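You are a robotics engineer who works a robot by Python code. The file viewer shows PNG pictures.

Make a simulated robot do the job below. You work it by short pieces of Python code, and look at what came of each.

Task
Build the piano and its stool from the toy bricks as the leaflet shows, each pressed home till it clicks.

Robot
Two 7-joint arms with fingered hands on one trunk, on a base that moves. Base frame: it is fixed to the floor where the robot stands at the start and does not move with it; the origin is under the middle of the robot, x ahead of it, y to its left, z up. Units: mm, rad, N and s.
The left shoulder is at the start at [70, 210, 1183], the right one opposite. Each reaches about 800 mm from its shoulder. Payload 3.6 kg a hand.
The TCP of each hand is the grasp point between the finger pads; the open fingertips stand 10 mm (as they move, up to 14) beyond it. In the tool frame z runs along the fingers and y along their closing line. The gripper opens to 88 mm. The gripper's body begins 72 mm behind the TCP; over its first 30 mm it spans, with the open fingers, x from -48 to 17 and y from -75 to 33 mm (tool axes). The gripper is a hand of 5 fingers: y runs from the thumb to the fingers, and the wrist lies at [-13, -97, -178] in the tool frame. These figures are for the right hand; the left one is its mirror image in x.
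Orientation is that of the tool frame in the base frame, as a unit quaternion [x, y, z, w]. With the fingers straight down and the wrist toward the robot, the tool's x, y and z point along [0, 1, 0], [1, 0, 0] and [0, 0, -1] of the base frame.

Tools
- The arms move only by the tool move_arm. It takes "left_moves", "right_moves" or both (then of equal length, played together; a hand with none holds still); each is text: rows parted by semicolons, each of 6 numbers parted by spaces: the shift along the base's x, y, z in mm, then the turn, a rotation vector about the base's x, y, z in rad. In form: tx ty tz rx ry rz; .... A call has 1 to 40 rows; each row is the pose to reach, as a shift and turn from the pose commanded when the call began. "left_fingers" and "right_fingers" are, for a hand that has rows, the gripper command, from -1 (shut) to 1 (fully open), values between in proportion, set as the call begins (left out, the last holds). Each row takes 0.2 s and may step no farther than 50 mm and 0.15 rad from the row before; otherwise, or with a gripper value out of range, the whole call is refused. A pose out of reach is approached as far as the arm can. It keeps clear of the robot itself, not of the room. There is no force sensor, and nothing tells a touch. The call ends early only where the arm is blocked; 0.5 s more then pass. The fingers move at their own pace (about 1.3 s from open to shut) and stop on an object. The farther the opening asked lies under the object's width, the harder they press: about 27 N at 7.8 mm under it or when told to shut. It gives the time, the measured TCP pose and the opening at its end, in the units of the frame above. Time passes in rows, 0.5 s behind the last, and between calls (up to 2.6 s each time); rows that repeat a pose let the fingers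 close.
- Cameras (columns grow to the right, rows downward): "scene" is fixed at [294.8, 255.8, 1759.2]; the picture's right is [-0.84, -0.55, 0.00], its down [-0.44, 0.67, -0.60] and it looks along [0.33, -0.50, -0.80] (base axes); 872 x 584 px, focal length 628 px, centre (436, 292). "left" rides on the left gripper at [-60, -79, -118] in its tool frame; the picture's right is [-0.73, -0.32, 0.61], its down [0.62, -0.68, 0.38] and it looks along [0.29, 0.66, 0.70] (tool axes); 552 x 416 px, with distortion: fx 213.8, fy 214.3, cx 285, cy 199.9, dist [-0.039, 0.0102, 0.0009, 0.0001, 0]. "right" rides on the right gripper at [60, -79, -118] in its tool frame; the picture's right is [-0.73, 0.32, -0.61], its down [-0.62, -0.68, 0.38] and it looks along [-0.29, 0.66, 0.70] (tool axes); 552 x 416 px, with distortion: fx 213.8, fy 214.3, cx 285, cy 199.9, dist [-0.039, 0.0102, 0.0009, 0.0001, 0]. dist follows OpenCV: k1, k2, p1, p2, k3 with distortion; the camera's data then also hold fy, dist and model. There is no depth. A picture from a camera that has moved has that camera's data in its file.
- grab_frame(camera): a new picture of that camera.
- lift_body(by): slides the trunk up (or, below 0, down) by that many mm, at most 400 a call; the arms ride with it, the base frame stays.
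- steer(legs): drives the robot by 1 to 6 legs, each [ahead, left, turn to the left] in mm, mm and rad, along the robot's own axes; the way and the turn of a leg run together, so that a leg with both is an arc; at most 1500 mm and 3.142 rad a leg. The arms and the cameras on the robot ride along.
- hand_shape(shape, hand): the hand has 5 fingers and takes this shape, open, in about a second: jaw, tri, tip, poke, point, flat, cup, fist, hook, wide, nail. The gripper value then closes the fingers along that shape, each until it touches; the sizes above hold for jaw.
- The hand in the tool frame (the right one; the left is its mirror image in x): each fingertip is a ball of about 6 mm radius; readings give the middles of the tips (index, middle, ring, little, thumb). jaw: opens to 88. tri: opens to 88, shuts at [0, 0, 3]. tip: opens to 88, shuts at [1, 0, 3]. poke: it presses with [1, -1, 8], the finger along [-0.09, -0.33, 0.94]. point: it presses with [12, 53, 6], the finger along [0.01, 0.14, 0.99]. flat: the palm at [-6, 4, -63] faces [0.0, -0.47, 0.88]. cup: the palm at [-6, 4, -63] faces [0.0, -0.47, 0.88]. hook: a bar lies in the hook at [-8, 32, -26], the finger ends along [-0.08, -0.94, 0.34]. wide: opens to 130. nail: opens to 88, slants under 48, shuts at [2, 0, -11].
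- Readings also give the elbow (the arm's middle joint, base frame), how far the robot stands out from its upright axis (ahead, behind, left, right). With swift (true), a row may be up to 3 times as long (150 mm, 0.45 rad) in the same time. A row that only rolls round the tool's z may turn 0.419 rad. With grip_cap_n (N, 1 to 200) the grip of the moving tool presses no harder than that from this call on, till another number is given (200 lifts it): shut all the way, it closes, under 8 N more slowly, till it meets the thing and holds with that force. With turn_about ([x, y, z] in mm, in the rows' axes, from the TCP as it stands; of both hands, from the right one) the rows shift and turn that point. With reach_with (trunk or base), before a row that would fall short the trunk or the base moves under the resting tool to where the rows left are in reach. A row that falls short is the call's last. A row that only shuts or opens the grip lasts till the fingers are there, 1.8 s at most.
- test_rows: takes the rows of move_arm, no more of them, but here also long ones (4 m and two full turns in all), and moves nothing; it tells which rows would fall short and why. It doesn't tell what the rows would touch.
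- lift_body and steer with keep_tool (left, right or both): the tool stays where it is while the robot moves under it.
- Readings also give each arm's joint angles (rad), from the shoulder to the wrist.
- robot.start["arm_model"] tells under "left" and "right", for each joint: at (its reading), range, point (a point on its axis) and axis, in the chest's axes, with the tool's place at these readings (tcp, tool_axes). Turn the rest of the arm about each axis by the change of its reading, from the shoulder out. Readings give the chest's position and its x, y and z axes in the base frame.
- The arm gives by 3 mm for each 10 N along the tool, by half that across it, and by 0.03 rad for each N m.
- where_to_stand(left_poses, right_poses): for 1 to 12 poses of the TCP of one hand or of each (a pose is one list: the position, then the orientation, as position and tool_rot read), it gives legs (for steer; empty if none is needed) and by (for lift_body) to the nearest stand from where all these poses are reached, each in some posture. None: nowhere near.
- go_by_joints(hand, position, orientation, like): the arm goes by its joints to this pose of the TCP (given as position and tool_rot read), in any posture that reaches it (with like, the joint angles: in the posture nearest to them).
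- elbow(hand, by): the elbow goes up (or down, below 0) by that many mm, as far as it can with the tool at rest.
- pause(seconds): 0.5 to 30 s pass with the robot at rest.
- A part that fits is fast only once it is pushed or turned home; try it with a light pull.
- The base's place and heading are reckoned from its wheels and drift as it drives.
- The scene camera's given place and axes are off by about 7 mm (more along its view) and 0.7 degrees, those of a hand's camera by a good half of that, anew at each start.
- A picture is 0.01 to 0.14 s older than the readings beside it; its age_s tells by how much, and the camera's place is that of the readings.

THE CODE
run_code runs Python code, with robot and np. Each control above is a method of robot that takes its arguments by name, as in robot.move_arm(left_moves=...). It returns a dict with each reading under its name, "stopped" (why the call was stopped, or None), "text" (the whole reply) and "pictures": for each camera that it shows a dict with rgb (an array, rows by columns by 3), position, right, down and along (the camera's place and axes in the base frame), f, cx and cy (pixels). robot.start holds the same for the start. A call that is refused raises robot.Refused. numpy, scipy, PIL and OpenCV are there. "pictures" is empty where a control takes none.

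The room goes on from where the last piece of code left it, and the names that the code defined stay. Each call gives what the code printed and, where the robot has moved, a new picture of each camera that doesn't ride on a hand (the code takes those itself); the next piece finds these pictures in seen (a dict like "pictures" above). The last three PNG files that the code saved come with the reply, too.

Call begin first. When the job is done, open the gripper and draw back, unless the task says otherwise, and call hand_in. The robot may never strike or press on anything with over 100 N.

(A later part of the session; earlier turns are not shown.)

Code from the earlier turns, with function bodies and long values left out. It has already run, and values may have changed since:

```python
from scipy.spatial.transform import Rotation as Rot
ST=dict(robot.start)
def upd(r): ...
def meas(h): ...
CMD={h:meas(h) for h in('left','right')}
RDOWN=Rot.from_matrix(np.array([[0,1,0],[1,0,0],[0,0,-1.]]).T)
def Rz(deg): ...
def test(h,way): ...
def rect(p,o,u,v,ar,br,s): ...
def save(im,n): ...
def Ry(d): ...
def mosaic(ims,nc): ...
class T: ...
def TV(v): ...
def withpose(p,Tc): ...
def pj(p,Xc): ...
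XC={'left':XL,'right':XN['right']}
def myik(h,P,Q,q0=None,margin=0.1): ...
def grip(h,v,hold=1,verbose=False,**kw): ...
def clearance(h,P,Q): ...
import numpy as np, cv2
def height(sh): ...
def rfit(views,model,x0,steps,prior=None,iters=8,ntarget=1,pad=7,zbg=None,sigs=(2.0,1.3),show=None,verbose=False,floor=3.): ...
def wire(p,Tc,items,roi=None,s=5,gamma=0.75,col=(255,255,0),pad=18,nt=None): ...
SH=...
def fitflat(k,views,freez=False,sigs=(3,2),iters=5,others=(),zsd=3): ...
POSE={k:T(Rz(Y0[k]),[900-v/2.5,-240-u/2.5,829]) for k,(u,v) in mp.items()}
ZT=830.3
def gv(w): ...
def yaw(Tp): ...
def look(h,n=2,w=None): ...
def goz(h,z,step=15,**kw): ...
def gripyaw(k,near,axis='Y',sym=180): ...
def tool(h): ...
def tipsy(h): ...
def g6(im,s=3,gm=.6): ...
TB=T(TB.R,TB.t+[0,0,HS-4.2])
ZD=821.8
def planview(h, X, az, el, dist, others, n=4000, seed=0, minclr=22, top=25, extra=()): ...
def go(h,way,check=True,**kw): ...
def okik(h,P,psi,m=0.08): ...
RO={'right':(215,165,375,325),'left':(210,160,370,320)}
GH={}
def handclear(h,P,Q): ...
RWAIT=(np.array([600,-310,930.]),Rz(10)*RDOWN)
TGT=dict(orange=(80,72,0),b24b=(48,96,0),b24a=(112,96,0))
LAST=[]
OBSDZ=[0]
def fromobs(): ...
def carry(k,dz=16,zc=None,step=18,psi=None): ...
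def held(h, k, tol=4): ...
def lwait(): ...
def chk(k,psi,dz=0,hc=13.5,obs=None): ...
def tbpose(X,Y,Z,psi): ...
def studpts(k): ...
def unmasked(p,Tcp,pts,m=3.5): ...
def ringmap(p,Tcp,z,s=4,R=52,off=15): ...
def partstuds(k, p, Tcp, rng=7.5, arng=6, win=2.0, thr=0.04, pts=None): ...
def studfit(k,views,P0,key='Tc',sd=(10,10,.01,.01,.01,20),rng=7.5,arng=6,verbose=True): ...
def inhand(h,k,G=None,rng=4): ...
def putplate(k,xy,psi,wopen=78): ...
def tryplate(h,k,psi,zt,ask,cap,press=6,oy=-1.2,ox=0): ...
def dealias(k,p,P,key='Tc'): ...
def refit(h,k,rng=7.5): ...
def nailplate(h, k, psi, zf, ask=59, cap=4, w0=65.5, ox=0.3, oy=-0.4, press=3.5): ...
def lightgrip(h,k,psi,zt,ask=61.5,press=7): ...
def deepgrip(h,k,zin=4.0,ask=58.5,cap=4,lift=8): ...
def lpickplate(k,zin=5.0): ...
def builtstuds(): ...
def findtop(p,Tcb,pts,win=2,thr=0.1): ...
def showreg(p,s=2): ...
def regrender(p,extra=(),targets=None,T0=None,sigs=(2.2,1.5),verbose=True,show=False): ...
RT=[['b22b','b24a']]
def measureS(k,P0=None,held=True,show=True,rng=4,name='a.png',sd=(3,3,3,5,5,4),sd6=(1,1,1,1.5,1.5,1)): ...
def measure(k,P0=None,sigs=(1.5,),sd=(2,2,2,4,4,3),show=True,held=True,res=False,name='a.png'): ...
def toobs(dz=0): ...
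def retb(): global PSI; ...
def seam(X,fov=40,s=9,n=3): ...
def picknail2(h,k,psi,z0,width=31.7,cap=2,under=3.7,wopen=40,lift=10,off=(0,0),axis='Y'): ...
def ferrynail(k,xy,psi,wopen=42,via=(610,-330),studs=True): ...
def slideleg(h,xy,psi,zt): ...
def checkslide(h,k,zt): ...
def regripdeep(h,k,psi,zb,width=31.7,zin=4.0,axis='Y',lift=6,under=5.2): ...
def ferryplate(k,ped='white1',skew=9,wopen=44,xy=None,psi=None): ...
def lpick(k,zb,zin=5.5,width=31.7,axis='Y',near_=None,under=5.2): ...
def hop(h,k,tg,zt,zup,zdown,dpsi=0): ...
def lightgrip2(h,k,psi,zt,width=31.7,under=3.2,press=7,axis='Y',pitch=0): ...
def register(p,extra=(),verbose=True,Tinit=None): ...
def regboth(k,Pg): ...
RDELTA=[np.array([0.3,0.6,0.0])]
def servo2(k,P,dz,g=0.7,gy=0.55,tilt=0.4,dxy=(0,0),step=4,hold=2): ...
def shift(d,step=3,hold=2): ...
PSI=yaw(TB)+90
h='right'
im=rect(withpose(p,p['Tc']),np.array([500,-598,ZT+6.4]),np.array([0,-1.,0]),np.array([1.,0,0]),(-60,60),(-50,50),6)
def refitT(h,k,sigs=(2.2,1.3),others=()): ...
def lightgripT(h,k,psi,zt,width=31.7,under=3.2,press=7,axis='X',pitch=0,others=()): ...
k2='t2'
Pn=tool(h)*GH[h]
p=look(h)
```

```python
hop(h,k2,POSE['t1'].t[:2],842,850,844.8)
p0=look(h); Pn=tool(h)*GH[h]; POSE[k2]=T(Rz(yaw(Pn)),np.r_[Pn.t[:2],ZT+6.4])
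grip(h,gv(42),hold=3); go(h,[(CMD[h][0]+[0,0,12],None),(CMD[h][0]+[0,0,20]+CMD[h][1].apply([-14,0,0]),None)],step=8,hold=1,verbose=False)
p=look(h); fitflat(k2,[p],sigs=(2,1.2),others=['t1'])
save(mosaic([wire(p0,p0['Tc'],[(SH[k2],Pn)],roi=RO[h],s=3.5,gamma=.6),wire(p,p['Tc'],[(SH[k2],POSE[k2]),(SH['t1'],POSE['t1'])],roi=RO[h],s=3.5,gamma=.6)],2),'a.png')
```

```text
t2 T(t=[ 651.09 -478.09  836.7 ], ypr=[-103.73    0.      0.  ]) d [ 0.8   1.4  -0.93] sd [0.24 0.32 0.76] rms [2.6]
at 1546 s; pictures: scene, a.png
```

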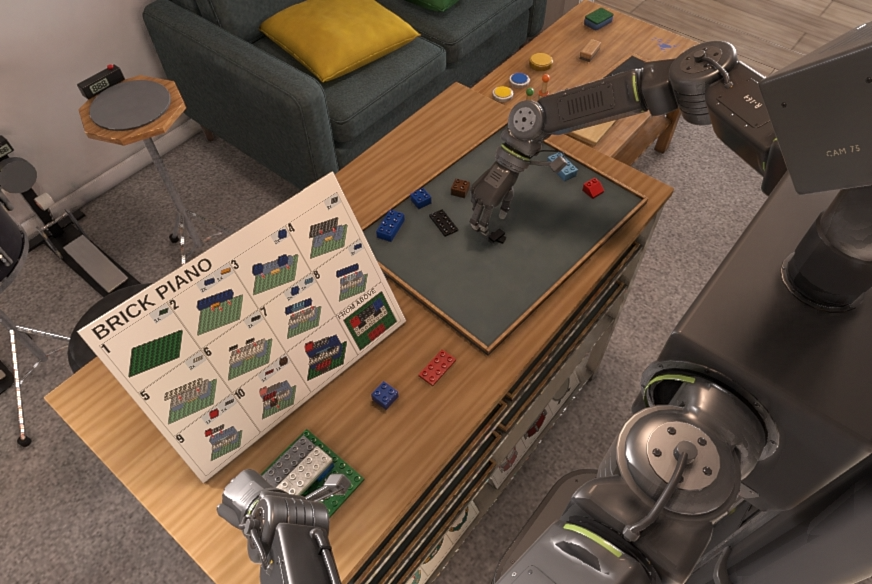

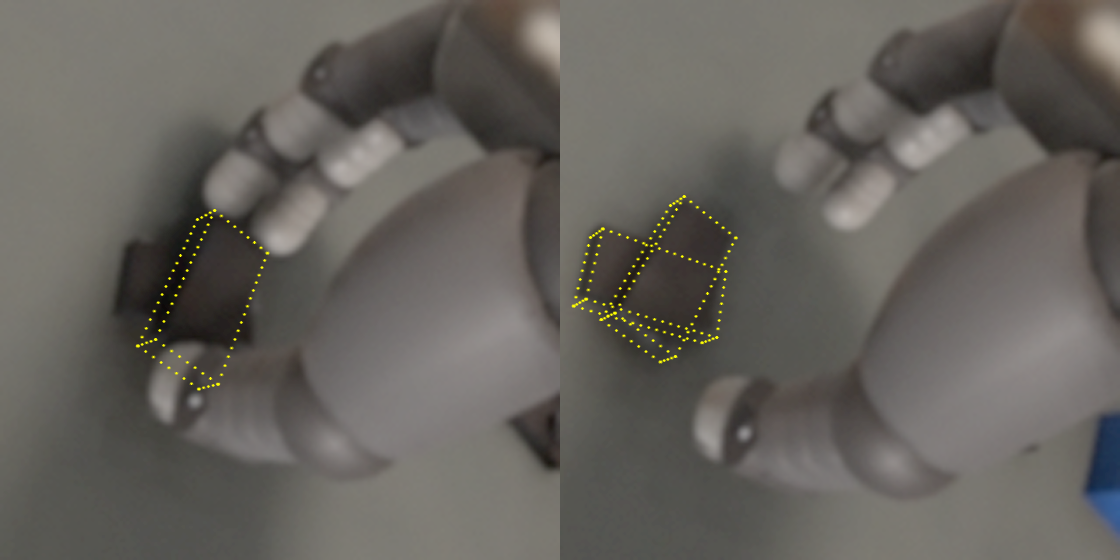

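```python
def deepT(h,k,psi,zin,width=31.7,axis='X',under=5.2,lift=8,cap=4,wopen=7):
    psi=gripyaw(k,psi,axis); Q=Rz(psi)*RDOWN; xy=(POSE[k].t-Q.apply([0,-0.3,0]))[:2]; zb=POSE[k].t[2]
    go(h,[(np.r_[xy,zb+20],Q)],fingers=gv(width+wopen),hold=2,grip_cap_n=cap,verbose=False)
    goz(h,zb+zin,step=4,hold=1,verbose=False); print('down err',meas(h)[0]-CMD[h][0])
    if meas(h)[0][2]-CMD[h][0][2]>2.2: goz(h,zb+28); raise RuntimeError('blocked')
    GH[h]=tool(h).inv()*POSE[k]; grip(h,gv(width-under),hold=4,grip_cap_n=cap); goz(h,zb+zin+lift,step=3,hold=1,verbose=False); print(tipsy(h))
    p=look(h); save(wire(p,p['Tc'],[(SH[k],tool(h)*GH[h])],roi=RO[h],s=3.5,gamma=.6),'e.png'); return held(h,k)
def ferrytile(k,ped='red'):
    h='right'; psi=gripyaw(ped,PSI); Q=Rz(psi)*RDOWN; zb=ZD+height(SH[ped])+4.6
    go(h,[(np.r_[CMD[h][0][:2],862],None)],step=8,verbose=False)
    go(h,[((610,-330,862),Q),(np.r_[POSE[ped].t[:2]+[0,-30],862],Q)],step=14,astep=0.08,hold=1,verbose=False)
    p=look(h); p['mask']=p['mask']|silh(p,k,tool(h)*GH[h]); Pn=studfit(ped,[p],POSE[ped],rng=5); POSE[ped]=T(Rz(yaw(Pn)),np.r_[Pn.t[:2],ZD]); print(POSE[ped]); held(h,k)
    xy=POSE[ped].t[:2]-Q.apply(GH[h].t*[1,1,0])[:2]; Q=Rz(gripyaw(ped,PSI))*RDOWN
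    go(h,[(np.r_[xy,862],Q),(np.r_[xy,zb+10],None)],step=10,verbose=False); goz(h,zb+3.8,step=2.5,hold=1)
    Pn=tool(h)*GH[h]; POSE[k]=T(Rz(yaw(Pn)),np.r_[Pn.t[:2],zb]); grip(h,gv(41),hold=3)
    go(h,[(CMD[h][0]+[0,0,14],None),(CMD[h][0]+[0,0,24]+Q.apply([-12,0,0]),None)],step=8,hold=1,verbose=False)
    p=refitT(h,k,others=[ped]); save(wire(p,p['Tc'],[(SH[k],POSE[k]),(SH[ped],POSE[ped])],s=3.5,gamma=.6,pad=40),'a.png')
    go('right',[(np.r_[CMD['right'][0][:2],900],None),RWAIT],step=30,verbose=False)
def silh(p,k,P,key='Tc',grow=2):
    nx,ny=SH[k][:2]; c=np.array([[sx*8*nx,sy*8*ny,z] for sx in(-1,1) for sy in(-1,1) for z in(0,height(SH[k]))],float)
    m=np.zeros(p['rgb'].shape[:2],np.uint8); cv2.fillConvexPoly(m,cv2.convexHull(np.round(pj(p,(p[key].inv()*P)(c))).astype(np.int32)),1)
    return cv2.dilate(m,np.ones((2*grow+1,)*2,np.uint8))>0
ok=deepT(h,k2,77,4.7)
if ok: ferrytile(k2)
```

```text
down err [-0.06  1.    0.8 ]
w 28.7 idx [ 7.9 20.2  4.2] mid [-6.9 21.5  2.5] th [ -1.1 -20.6   2.3]
 in hand: dz [2.39] rms [3.8]
red studs [8] score [np.float32(0.43)] px 0.17 d [-0.15  0.42  0.   -0.    0.   -0.32]
T(t=[ 592.46 -178.2   821.8 ], ypr=[84.15  0.    0.  ])
 in hand: dz [-1.29] rms [6.1]
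right at [ 591.9 -178.4  837. ] err [-0.86 -0.18  0.4 ] rot err [ 0.16 -0.01 -0.15] w 29.5 t 1560.6
t2 T(t=[ 592.69 -177.88  832.8 ], ypr=[174.9   0.    0. ]) d [0.23 0.31 0.75] sd [0.28 0.18 0.67] rms [3.5]
at 1566 s; pictures: scene, e.png, a.png
```

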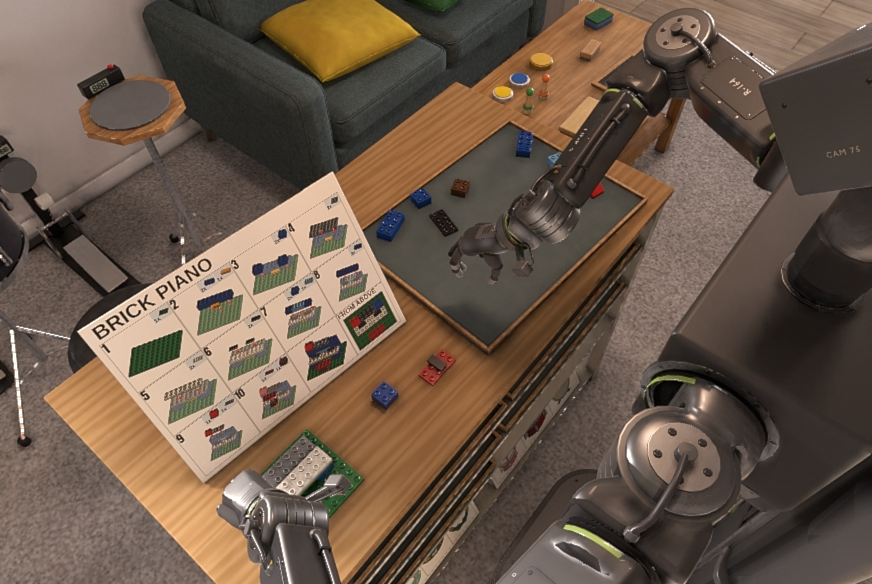

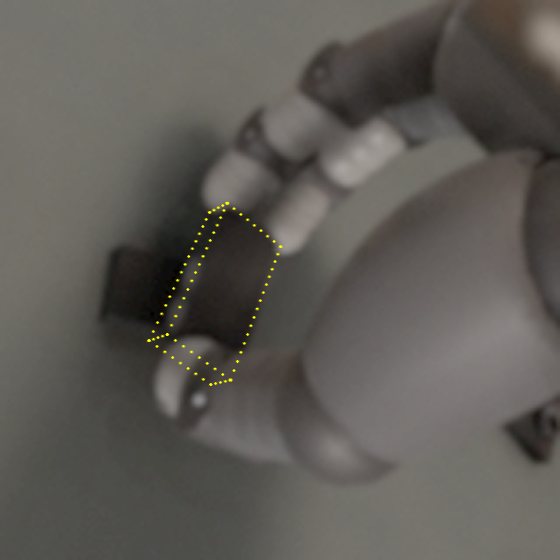

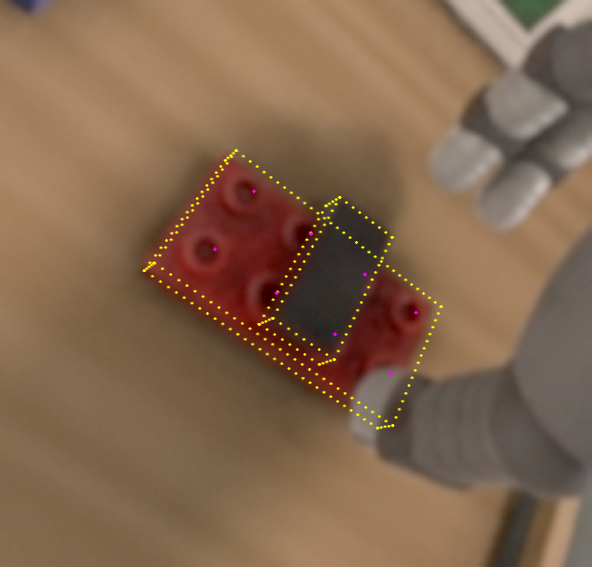

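```python
POSE['t1'],POSE['t2']=POSE['t2'],POSE['t1']
k='t1'; h='left'
upd(robot.hand_shape(shape='tip',hand=h))
psi=gripyaw(k,PSI-90); Q=Rz(psi)*RDOWN
go(h,[((600,-40,895),Rz(-60)*RDOWN),(np.r_[POSE[k].t[:2],885],Q),(np.r_[POSE[k].t[:2]+Q.apply([12,0,0])[:2],860],Q)],step=30,fingers=gv(26),hold=2,grip_cap_n=4,verbose=False)
print(tipsy(h))
p=look(h); m0=p['mask'].copy(); p['mask']=m0|silh(p,k,POSE[k]); Pn=studfit('red',[p],POSE['red'],rng=4); POSE['red']=T(Rz(yaw(Pn)),np.r_[Pn.t[:2],ZD]); p['mask']=m0; print(POSE['red'])
fitflat(k,[p],sigs=(2,1.2),others=['red'])
save(wire(p,p['Tc'],[(SH[k],POSE[k]),(SH['red'],POSE['red'])],s=4,gamma=.6,pad=40),'a.png')
```

```text
w 26.0 idx [-1.4 18.3  3. ] mid [  6.9  -3.  -38.9] th [ -1.2 -20.2   3.5]
red studs [4] score [np.float32(0.36)] px 0.29 d [ 1.36  2.73 -0.   -0.   -0.    1.24]
T(t=[ 589.88 -176.57  821.8 ], ypr=[85.39  0.    0.  ])
t1 T(t=[ 591.7  -177.11  832.8 ], ypr=[176.31   0.     0.  ]) d [-0.99  0.77  1.4 ] sd [0.38 0.31 1.07] rms [10.2]
at 1571 s; pictures: scene, a.png
```

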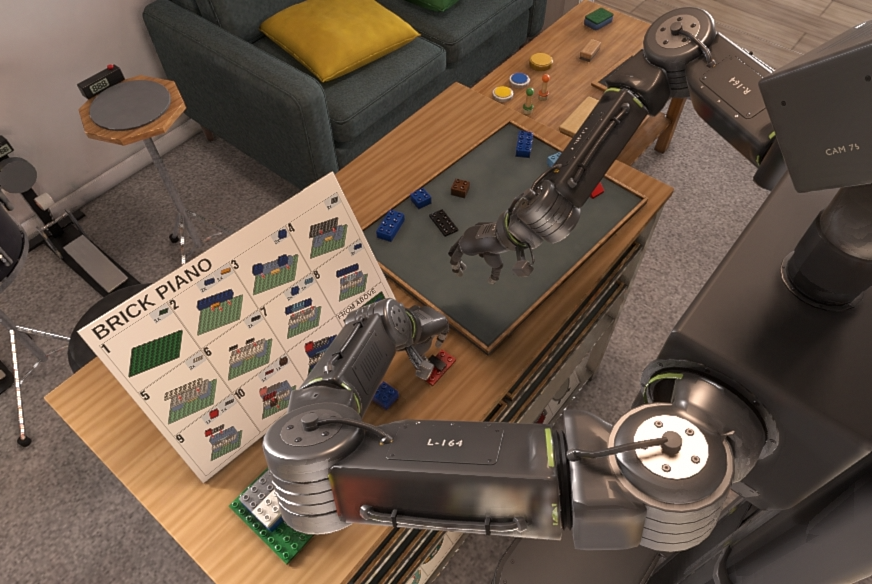

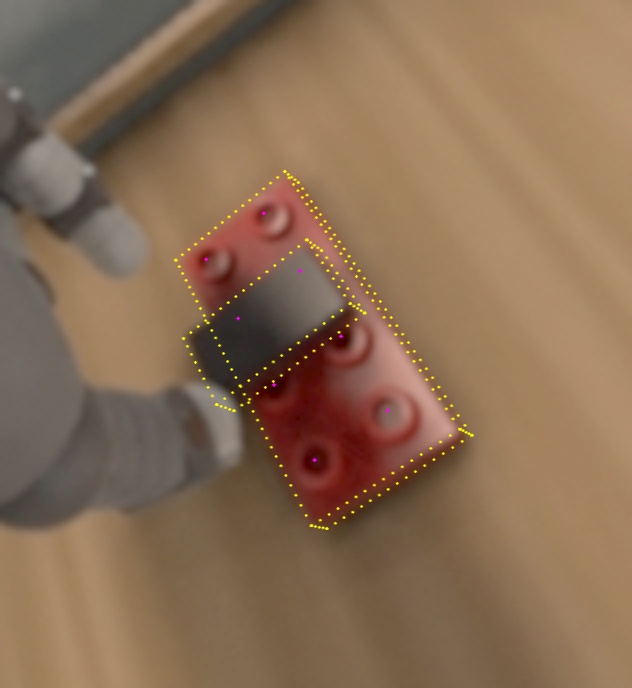

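```python
def tiptile(k,zin=6.3,under=5.0,cap=3):
    h='left'; psi=gripyaw(k,PSI-90); Q=Rz(psi)*RDOWN; xy=(POSE[k].t-Q.apply([-1.3,-0.7,0]))[:2]; zb=POSE[k].t[2]
    go(h,[(np.r_[xy,zb+20],Q)],fingers=gv(21.5),hold=2,grip_cap_n=cap,verbose=False)
    goz(h,zb+zin,step=4,hold=1,verbose=False); print('down err',meas(h)[0]-CMD[h][0])
    if meas(h)[0][2]-CMD[h][0][2]>2.2: goz(h,zb+28); raise RuntimeError('blocked')
    GH[h]=tool(h).inv()*POSE[k]; grip(h,gv(15.7-under),hold=4,grip_cap_n=cap); goz(h,zb+zin+8,step=2.5,hold=1,verbose=False); print(tipsy(h))
    p=look(h); save(wire(p,p['Tc'],[(SH[k],tool(h)*GH[h])],roi=RO[h],s=3.5,gamma=.6),'e.png'); return held(h,k)
ok=tiptile(k)
```

```text
down err [1.75 0.49 0.  ]
w 14.8 idx [-0.2 12.5  3.3] mid [  7.1  -3.  -44.9] th [  0.  -12.1   2.2]
 in hand: dz [0.28] rms [7.2]
at 1576 s; pictures: scene, e.png
```

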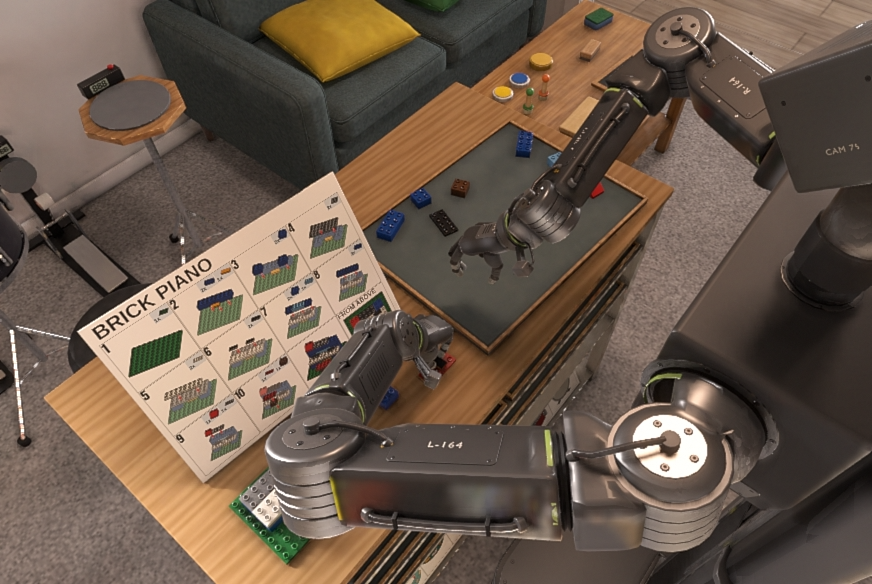

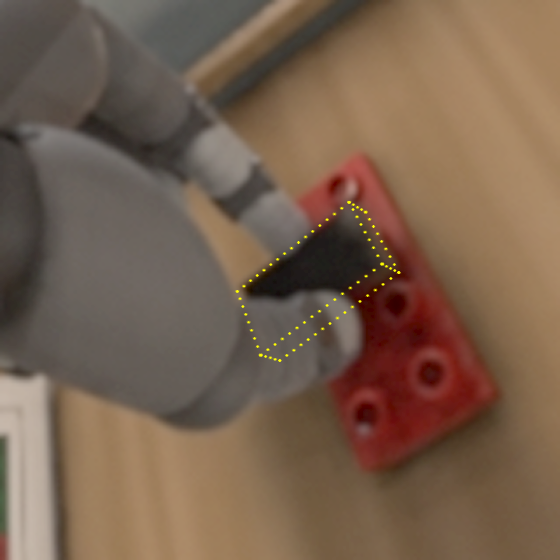

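```python
go('left',[(np.r_[CMD['left'][0][:2],872],None),((585,-40,872),Rz(PSI)*RDOWN)],step=14,astep=0.1,verbose=False)
carry(k,dz=12,psi=PSI,step=14,zc=886); toobs(26)
P=measure(k,sigs=(2.2,1.3),sd=(2,2,2,5,8,4)); print(tipsy('left'))
```

```text
t1 off [-5.57  1.28 14.87 -3.14 -0.98  2.5 ] sd [0.68 0.72 0.61 3.81 2.24 2.41] rms [13.1, 3.6] studs 50 24 cmd-true [ 1.09 -0.08 -1.24]
w 10.5 idx [-1.2 11.3  4.1] mid [  8.8  -3.3 -39. ] th [  0.  -12.1   2.2]
at 1589 s; pictures: scene, a.png
```

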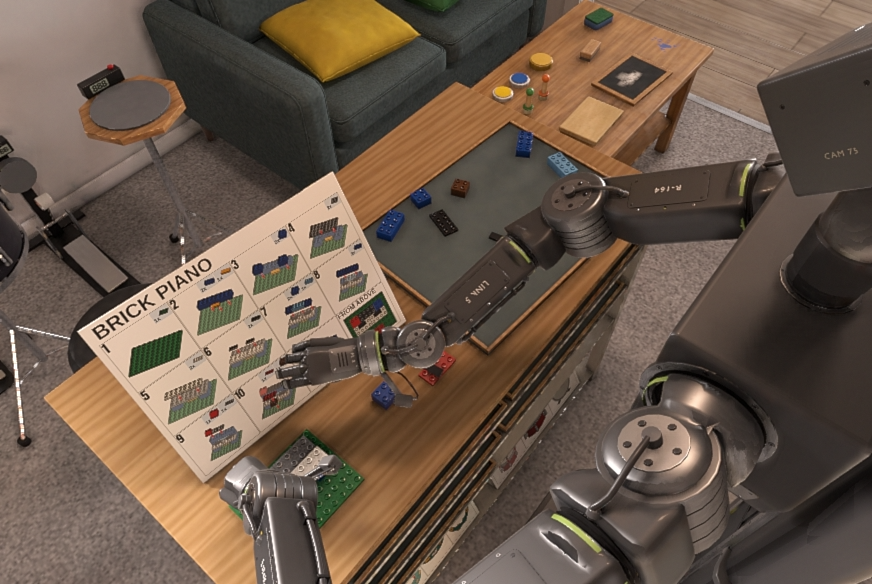

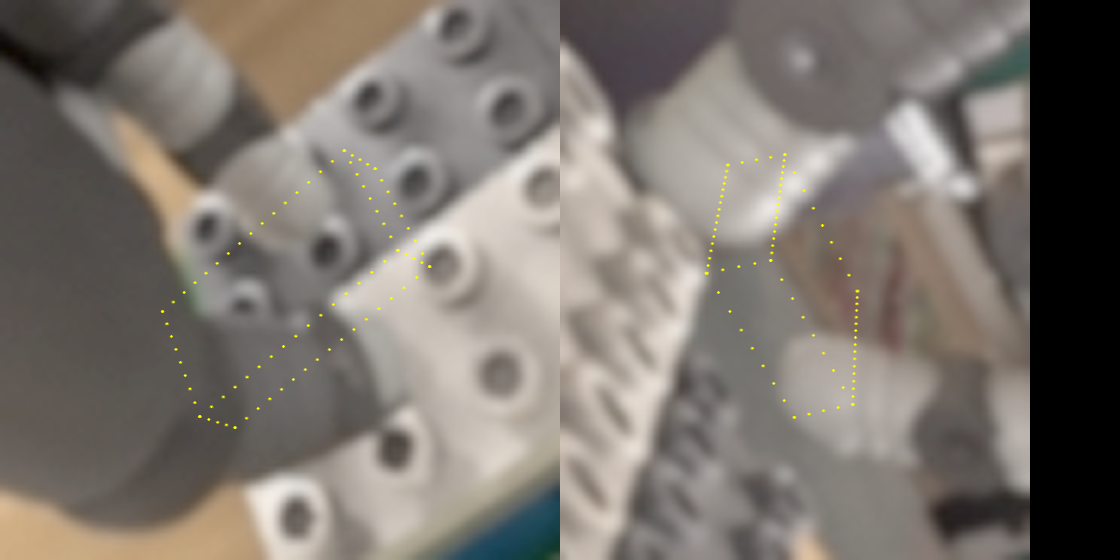

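```python
lwait(); fromobs(); h='left'
Q=Rz(PSI-90)*RDOWN
go(h,[((600,-40,895),Rz(-60)*RDOWN),(np.r_[POSE[k].t[:2],885],Q),(np.r_[POSE[k].t[:2]+Q.apply([12,0,0])[:2],862],Q)],step=30,fingers=gv(30),hold=2,verbose=False)
p=look(h); fitflat(k,[p],sigs=(2,1.2),others=['red'])
save(wire(p,p['Tc'],[(SH[k],POSE[k]),(SH['red'],POSE['red'])],s=4,gamma=.6,pad=40),'a.png')
```

```text
t1 T(t=[ 589.88 -175.57  832.8 ], ypr=[-176.72    0.      0.  ]) d [-1.81  1.55  6.97] sd [0.21 0.36 1.13] rms [10.2]
at 1599 s; pictures: scene, a.png
```

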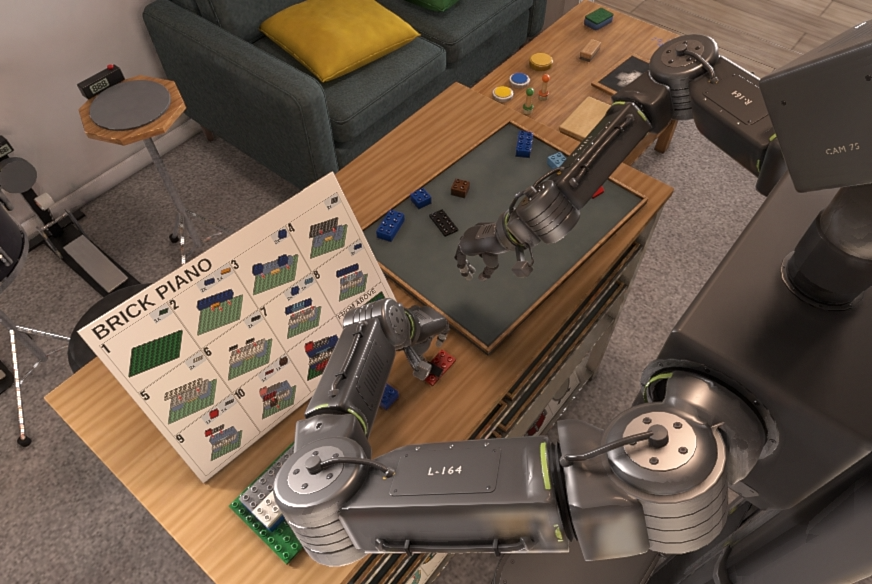

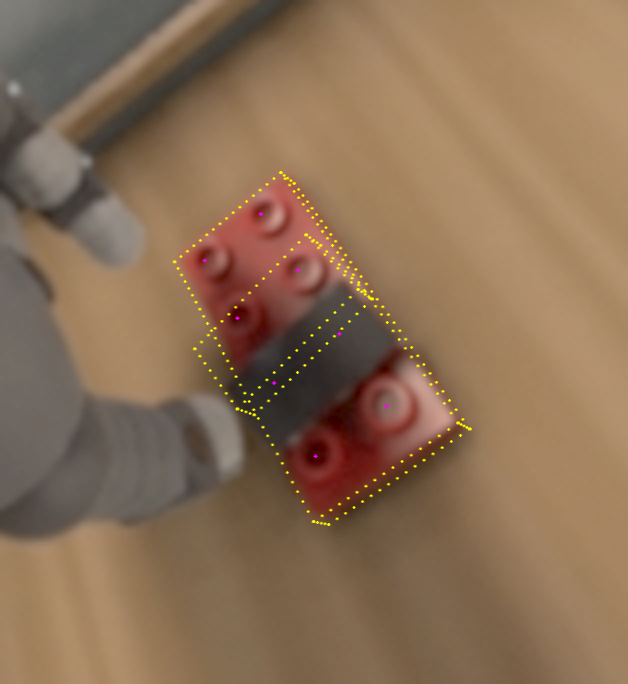

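```python
POSE['red']=T(Rz(84.6),[591.0,-177.3,ZD])
def fitfree(k,views,P0,others=(),sd=(4,4,1.5,6,6,8),sigs=(2.2,1.3)):
    C=T(t=[0,0,height(SH[k])/2]); un=lambda x:P0*C*TV(x)*C.inv()
    model=lambda x,i:(views[i]['Tc'],[(SH[k],un(x))]+[(SH[o],POSE[o]) for o in others])
    x,s,rms,outs=rfit(views,model,np.zeros(6),[.35,.35,.35,1,1,.7],prior=(np.zeros(6),sd),sigs=sigs,iters=6,pad=5,zbg=ZD)
    print(k,un(x),'sd',s,'rms',rms); return un(x)
pA=p
upd(robot.hand_shape(shape='tri',hand=h))
go(h,[((592,-165,875),Rz(PSI-45)*RDOWN),((592,-150,864),Rz(PSI)*RDOWN)],step=30,fingers=gv(46),hold=2,verbose=False)
pB=look(h)
Pn=fitfree(k,[pA,pB],T(Rz(178),[591.5,-165,832.8]),others=['red'])
save(mosaic([wire(q,q['Tc'],[(SH[k],Pn),(SH['red'],POSE['red'])],s=4,gamma=.6,pad=25) for q in(pA,pB)],2),'a.png')
```

```text
t1 T(t=[ 590.82 -166.63  829.05], ypr=[-179.64   -0.46   10.47]) sd [0.26 0.11 0.32 2.27 1.15 0.54] rms [6.9, 4.5]
at 1603 s; pictures: scene, a.png
```

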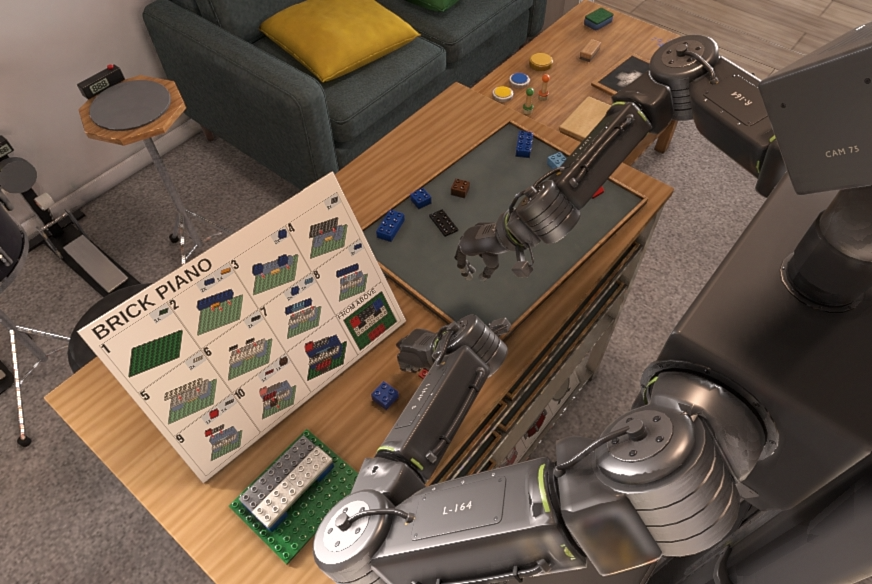

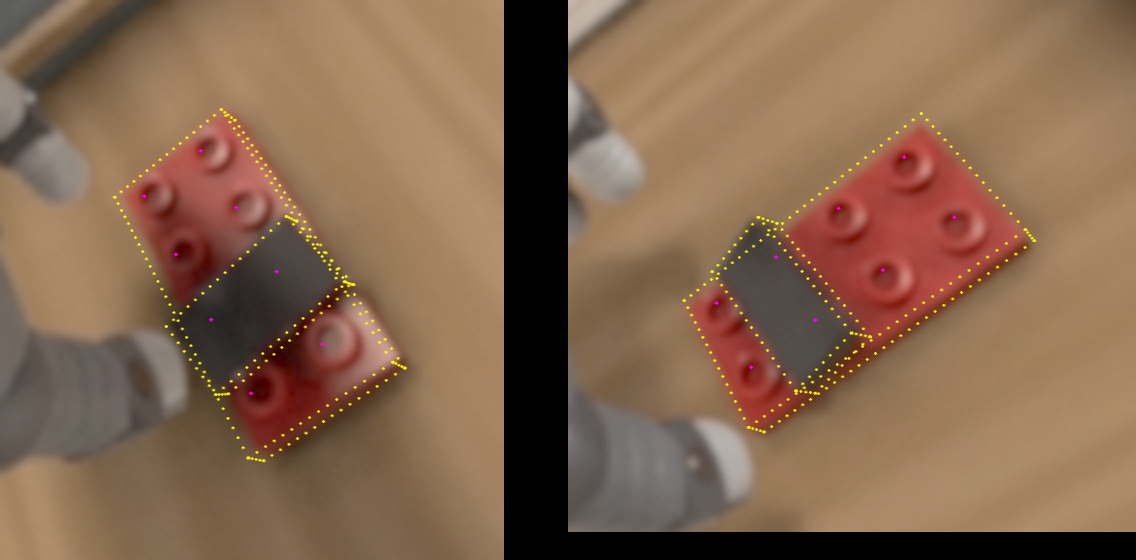

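```python
Pn=fitfree(k,[pA,pB],Pn,others=['red'],sd=(3,3,3,15,4,5),sigs=(1.5,1.1))
Qp=Pn.q*Rz(180); n=Qp.apply([0,0,1]); ex=Qp.apply([1,0,0]); ex[2]=0; ex/=np.linalg.norm(ex); n=n-ex*(n@ex); n/=np.linalg.norm(n)
Qh=Rot.from_matrix(np.c_[ex,np.cross(n,ex),n])*RDOWN; print(np.degrees(np.arccos(n[2])),ex)
Pg=Pn.t+n*5.0+ex*0.3
go(h,[(Pg+n*22,Qh)],fingers=gv(40),hold=2,grip_cap_n=4,verbose=False)
go(h,[(Pg,None)],step=4,hold=1)
GH[h]=tool(h).inv()*Pn
grip(h,gv(26.5),hold=4,grip_cap_n=4); go(h,[(Pg+[0,0,9],None)],step=3,hold=1,verbose=False); print(tipsy(h))
p=look(h); save(wire(p,p['Tc'],[(SH[k],tool(h)*GH[h])],roi=RO[h],s=3.5,gamma=.6),'e.png'); held(h,k)
```

```text
t1 T(t=[ 590.85 -166.88  829.21], ypr=[-178.71   -1.42   20.1 ]) sd [0.19 0.12 0.2  1.11 0.74 0.58] rms [6.6, 4.2]
20.103260801522424 [1.   0.02 0.  ]
left at [ 591.7 -166.1  833.5] err [ 0.58 -0.95 -0.4 ] rot err [-0.   -0.16  0.13] w 40.0 t 1606.4
w 29.1 idx [-7.5 20.3  2.8] mid [ 6.8 20.4  3.1] th [ -0.2 -19.7   1.7]
 in hand: dz [0.5] rms [4.9]
at 1609 s; pictures: scene, e.png
```

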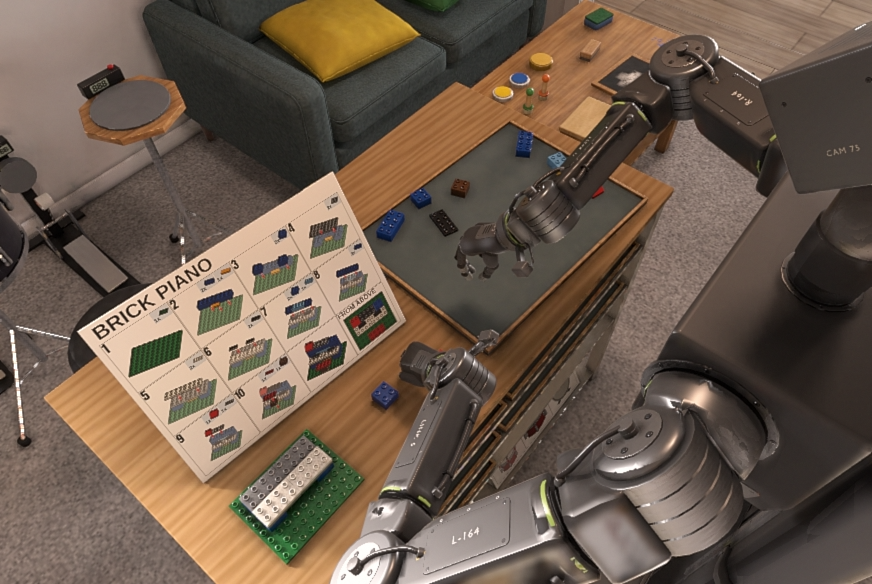

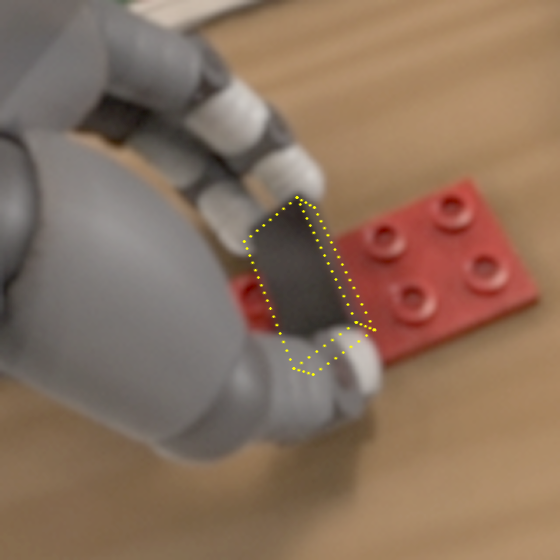

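```python
Tt=T(Rz(yaw(POSE['red'])+90),np.r_[POSE['red'].t[:2],832.8])*GH[h].inv()
go(h,[(Tt.t+[0,0,8],Tt.q),(Tt.t+[0,0,-0.3],None)],step=3,astep=0.06,hold=1)
grip(h,gv(41),hold=3); POSE[k]=T(Rz(yaw(POSE['red'])+90),np.r_[POSE['red'].t[:2],832.8])
go(h,[(CMD[h][0]+[0,0,14],None),(CMD[h][0]+[0,0,24]+CMD[h][1].apply([10,0,0]),Rz(PSI)*RDOWN)],step=8,hold=1,verbose=False)
p=refitT(h,k,others=['red']); save(wire(p,p['Tc'],[(SH[k],POSE[k]),(SH['red'],POSE['red'])],s=3.5,gamma=.6,pad=40),'a.png')
PV={}
for kk in('t1','t2'):
    A,r=chk(kk,PSI-90,hc=12)
    X=TB(np.array(TGT[kk],float))+[0,0,6]
    PV[kk]=planview('right',X,(-178,-140),(12,35),(90,190),[(A,r)],n=12000,minclr=20)
    for c in PV[kk]: print('   ',round(c[0]),c[1],c[3],np.round(c[4],2),c[2].apply([0,0,1]))
```

```text
left at [ 592.1 -177.1  837.6] err [0.92 0.22 0.09] rot err [-0.1  -0.12  0.05] w 29.3 t 1611.7
t1 T(t=[ 589.57 -178.17  832.8 ], ypr=[172.43   0.     0.  ]) d [-1.43 -0.87 -2.17] sd [0.19 0.13 0.75] rms [4.3]
t1 [660.77 150.01 872.2 ] ik [ 1.21  1.08 -1.7   1.09  2.33 -1.2  -1.87] leaflet (74, 42) hands 56
t2 [653.78  86.39 872.2 ] ik [ 1.24  1.08 -1.73  1.3   2.27 -1.05 -1.69] leaflet (68, 42) hands 4
    95 [678.12 -54.29 885.05] (-141, 23, 161, 86, 66) [ 0.96 -0.2  -1.78  1.21 -0.27 -1.26  1.51] [ 0.57 -0.08 -0.82]
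    96 [693.49 -23.6  896.75] (-143, 15, 144, 104, 115) [ 0.88 -0.25 -1.81  1.03 -0.68 -1.11  1.67] [ 0.77  0.04 -0.63]
    96 [675.4  -48.46 880.66] (-141, 34, 159, 78, 97) [ 1.12 -0.25 -1.89  1.19  0.1  -1.24  1.67] [ 0.41 -0.03 -0.91]
at 1615 s; pictures: scene, a.png
```

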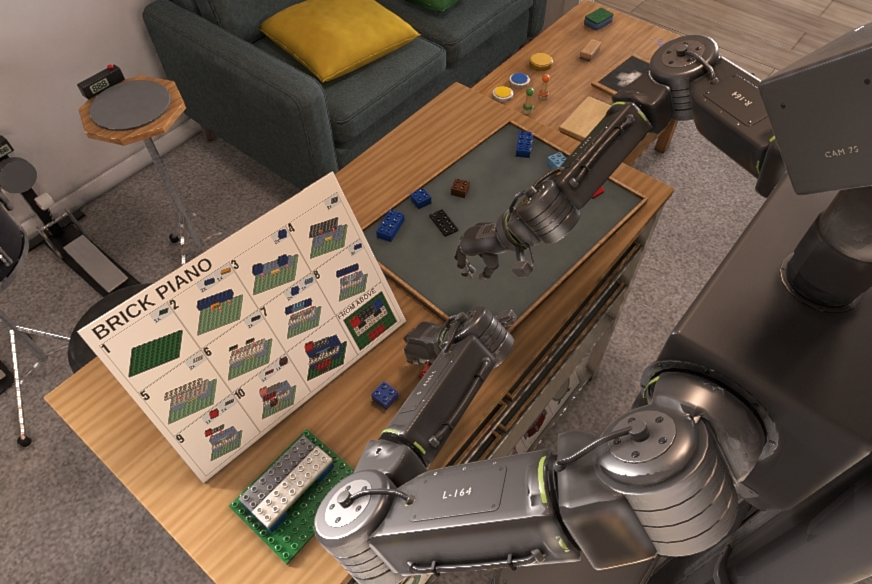

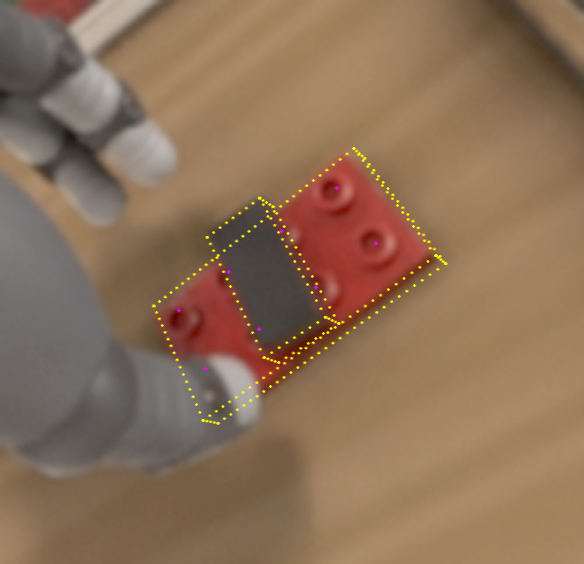

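```python
ROBS2=(PV['t2'][2][1].copy(),PV['t2'][2][2]); print((ROBS2[1]*RDOWN.inv()).as_euler('ZYX',degrees=True),(TB.inv()*T(ROBS2[1],ROBS2[0])*XC['right']).t)
OBS=[1]
def toobs2(dz=0,dy=0):
    OBS[0]=2; OBSDZ[0]=dz; P,Q=ROBS2; P=P+[0,dy,dz]
    if ST['right_shape']!='tri': upd(robot.hand_shape(shape='tri',hand='right'))
    go('right',[((610,-170,930+dz),Rz(20)*RDOWN),(P+[-25,-50,25],Q),(P,Q)],step=32,hold=2,fingers=gv(8),verbose=False)
_fromobs=fromobs
def fromobs():
    if OBS[0]==2:
        P,Q=CMD['right']; go('right',[(P+[-25,-50,25],Q),((610,-170,930+OBSDZ[0]),Rz(20)*RDOWN),RWAIT],step=35,verbose=False); OBS[0]=1
    else: _fromobs()
P_,Q_=ROBS2
print(test('right',[((610,-170,930),Rz(20)*RDOWN),(P_+[-25,-50,25],Q_),(P_,Q_)])[:200])
print(clearance('right',P_,Q_),clearance('right',P_+[0,25,0],Q_))
```

```text
[ 10.74 -23.24  -6.08] [206.71 -20.6  126.15]
right hand would fall short: row 1, 2, 3 (row 1: the arm would meet the other arm; short by 55.0 mm and 0.07 rad; the last pose is in reach with the trunk moved by -150.0 mm; with reach_with the robot
(27, 32) (32, 32)
at 1615 s; pictures: scene
```

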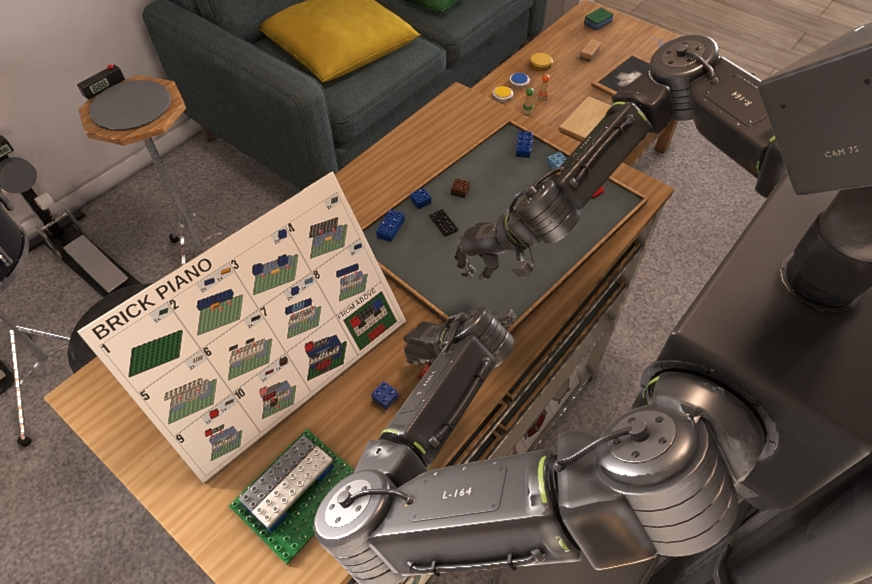

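```python
ok=deepT(h,k,PSI,5.0); assert ok
go('left',[(np.r_[CMD['left'][0][:2],872],None),((585,-30,874),Rz(PSI-60)*RDOWN)],step=13,astep=0.1,verbose=False)
carry(k,dz=13,psi=PSI-90,step=14,zc=886); toobs2(0,25)
RT[0]=['b22b','grey2','white2']
P=measure(k,sigs=(2.2,1.3),sd=(2,2,2,5,4,4)); print(tipsy('left'),RDELTA)
```

```text
down err [ 0.03 -1.29 -0.9 ]
w 29.1 idx [-7.5 20.1  3. ] mid [ 6.7 20.   2.6] th [ -0.1 -21.1   1.7]
 in hand: dz [-2.79] rms [5.2]
t1 off [-0.84 -1.39 13.28 -4.28 -0.56 -0.04] sd [0.6  0.25 0.22 0.59 0.89 0.9 ] rms [13.0, 6.8] studs 26 28 cmd-true [ 1.02  0.11 -0.53]
w 29.0 idx [-7.5 20.1  3. ] mid [ 6.7 20.   2.6] th [ -0.1 -21.1   1.7] [array([0.01, 0.95, 0.24])]
at 1630 s; pictures: scene, e.png, a.png
```

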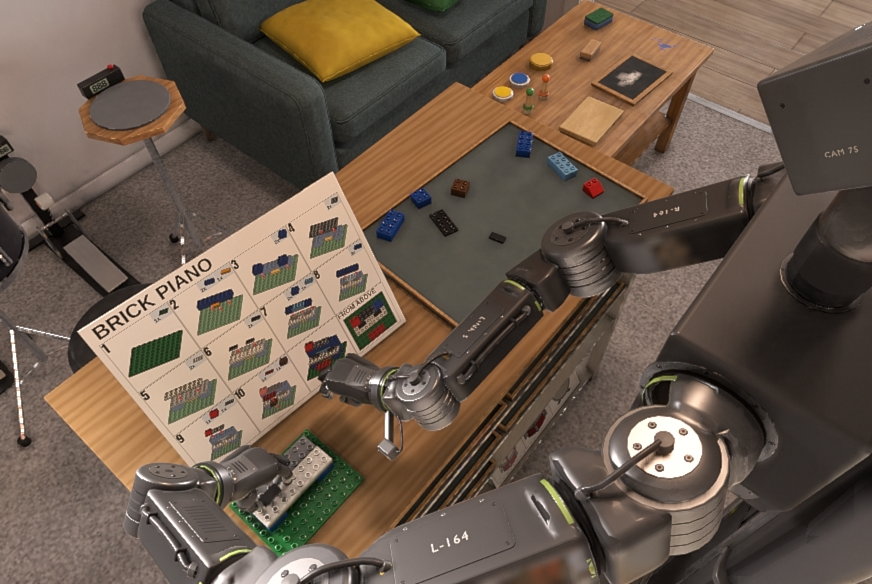

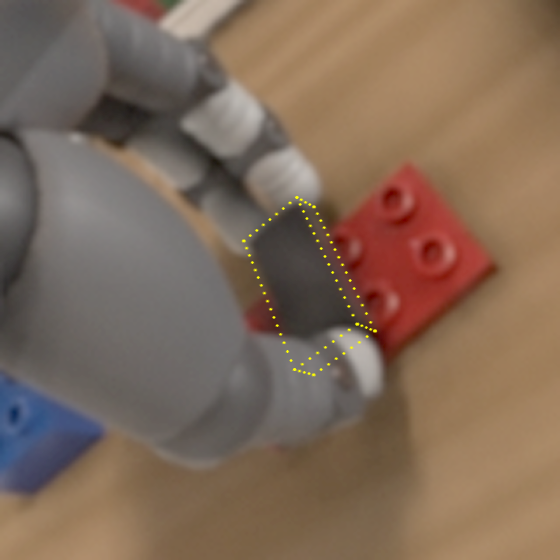

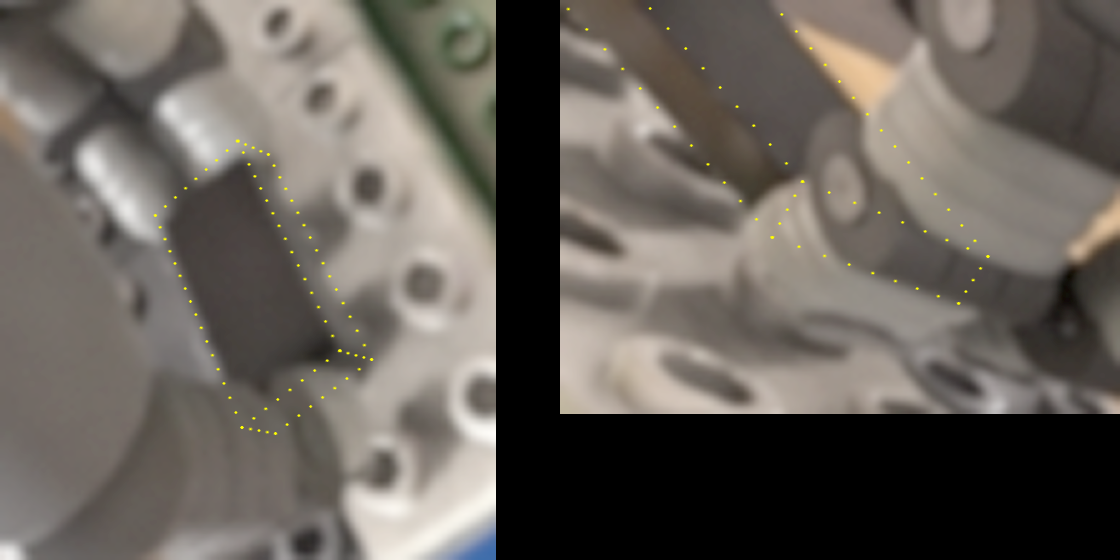

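```python
def aim(X,uv=(70,70),pose=None):
    P,Q=pose or CMD['right']; Tc=T(Q,P)*XC['right']; d=X-Tc.t; d/=np.linalg.norm(d)
    dc=np.array([(uv[0]-285)/213.8,(uv[1]-199.9)/214.3,1])*[1.04,1.04,1]; a=Tc.q.apply(dc/np.linalg.norm(dc)); ax=np.cross(a,d)
    R=Rot.from_rotvec(ax/np.linalg.norm(ax)*np.arctan2(np.linalg.norm(ax),a@d)); Tn=T(R*Tc.q,Tc.t)*XC['right'].inv()
    print('turn',np.degrees(R.magnitude()),'to',Tn.t,'leaflet/table',clearance('right',Tn.t,Tn.q),'hands',handclear('right',Tn.t,Tn.q),'ik',myik('right',Tn.t,Tn.q))
    return Tn
X=TB(np.array(TGT[k],float)+[0,0,8]); print(pj(LAST[1],LAST[1]['Tc'].inv()(X)))
for uv in((70,70),(60,60),(45,70),(60,45),(30,60)): Tn=aim(X,uv)
```

```text
[40.03 36.74]
turn 4.851840449199905 to [678.56 -11.27 878.69] leaflet/table (30, 30) hands 74 ik [ 1.01 -0.3  -1.77  1.07 -0.04 -1.12  1.58]
turn 3.265647891367587 to [677.69 -15.34 879.42] leaflet/table (31, 31) hands 77 ik [ 1.   -0.3  -1.75  1.07 -0.04 -1.15  1.56]
turn 4.764923673672198 to [679.64 -15.27 882.76] leaflet/table (32, 33) hands 79 ik [ 1.01 -0.3  -1.78  1.08 -0.07 -1.16  1.64]
turn 2.168204336400671 to [675.67 -18.91 878.17] leaflet/table (31, 31) hands 79 ik [ 0.98 -0.3  -1.72  1.07 -0.04 -1.17  1.5 ]
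turn 4.080355634050762 to [678.81 -19.68 884.05] leaflet/table (33, 34) hands 83 ik [ 1.   -0.3  -1.77  1.08 -0.09 -1.2   1.62]
at 1630 s; pictures: none, as the robot has not moved
```

```python
Tn=aim(X,(88,88)); go('right',[(Tn.t,Tn.q)],hold=2,verbose=False)
P=measure(k,sigs=(1.8,1.2),sd=(2,2,2,5,4,4),res=True); print(tipsy('left'),RDELTA,GH['left'])
```

```text
turn 7.991477580131491 to [680.02  -3.14 877.44] leaflet/table (30, 29) hands 68 ik [ 1.03 -0.3  -1.8   1.05 -0.02 -1.05  1.62]
t1 off [-1.38 -1.52 13.1  -5.17  1.3  -0.34] sd [0.48 0.27 0.24 0.97 1.06 0.98] rms [13.8, 8.9] studs 26 37 cmd-true [ 1.59  0.35 -0.41]
w 29.0 idx [-7.5 20.1  3. ] mid [ 6.7 20.   2.6] th [ -0.1 -21.1   1.7] [array([ 0.43,  0.61, -1.03])] T(t=[-1.15 -0.08  5.32], ypr=[ 90.3   -1.15 175.09])
at 1631 s; pictures: scene, a.png, r.png
```

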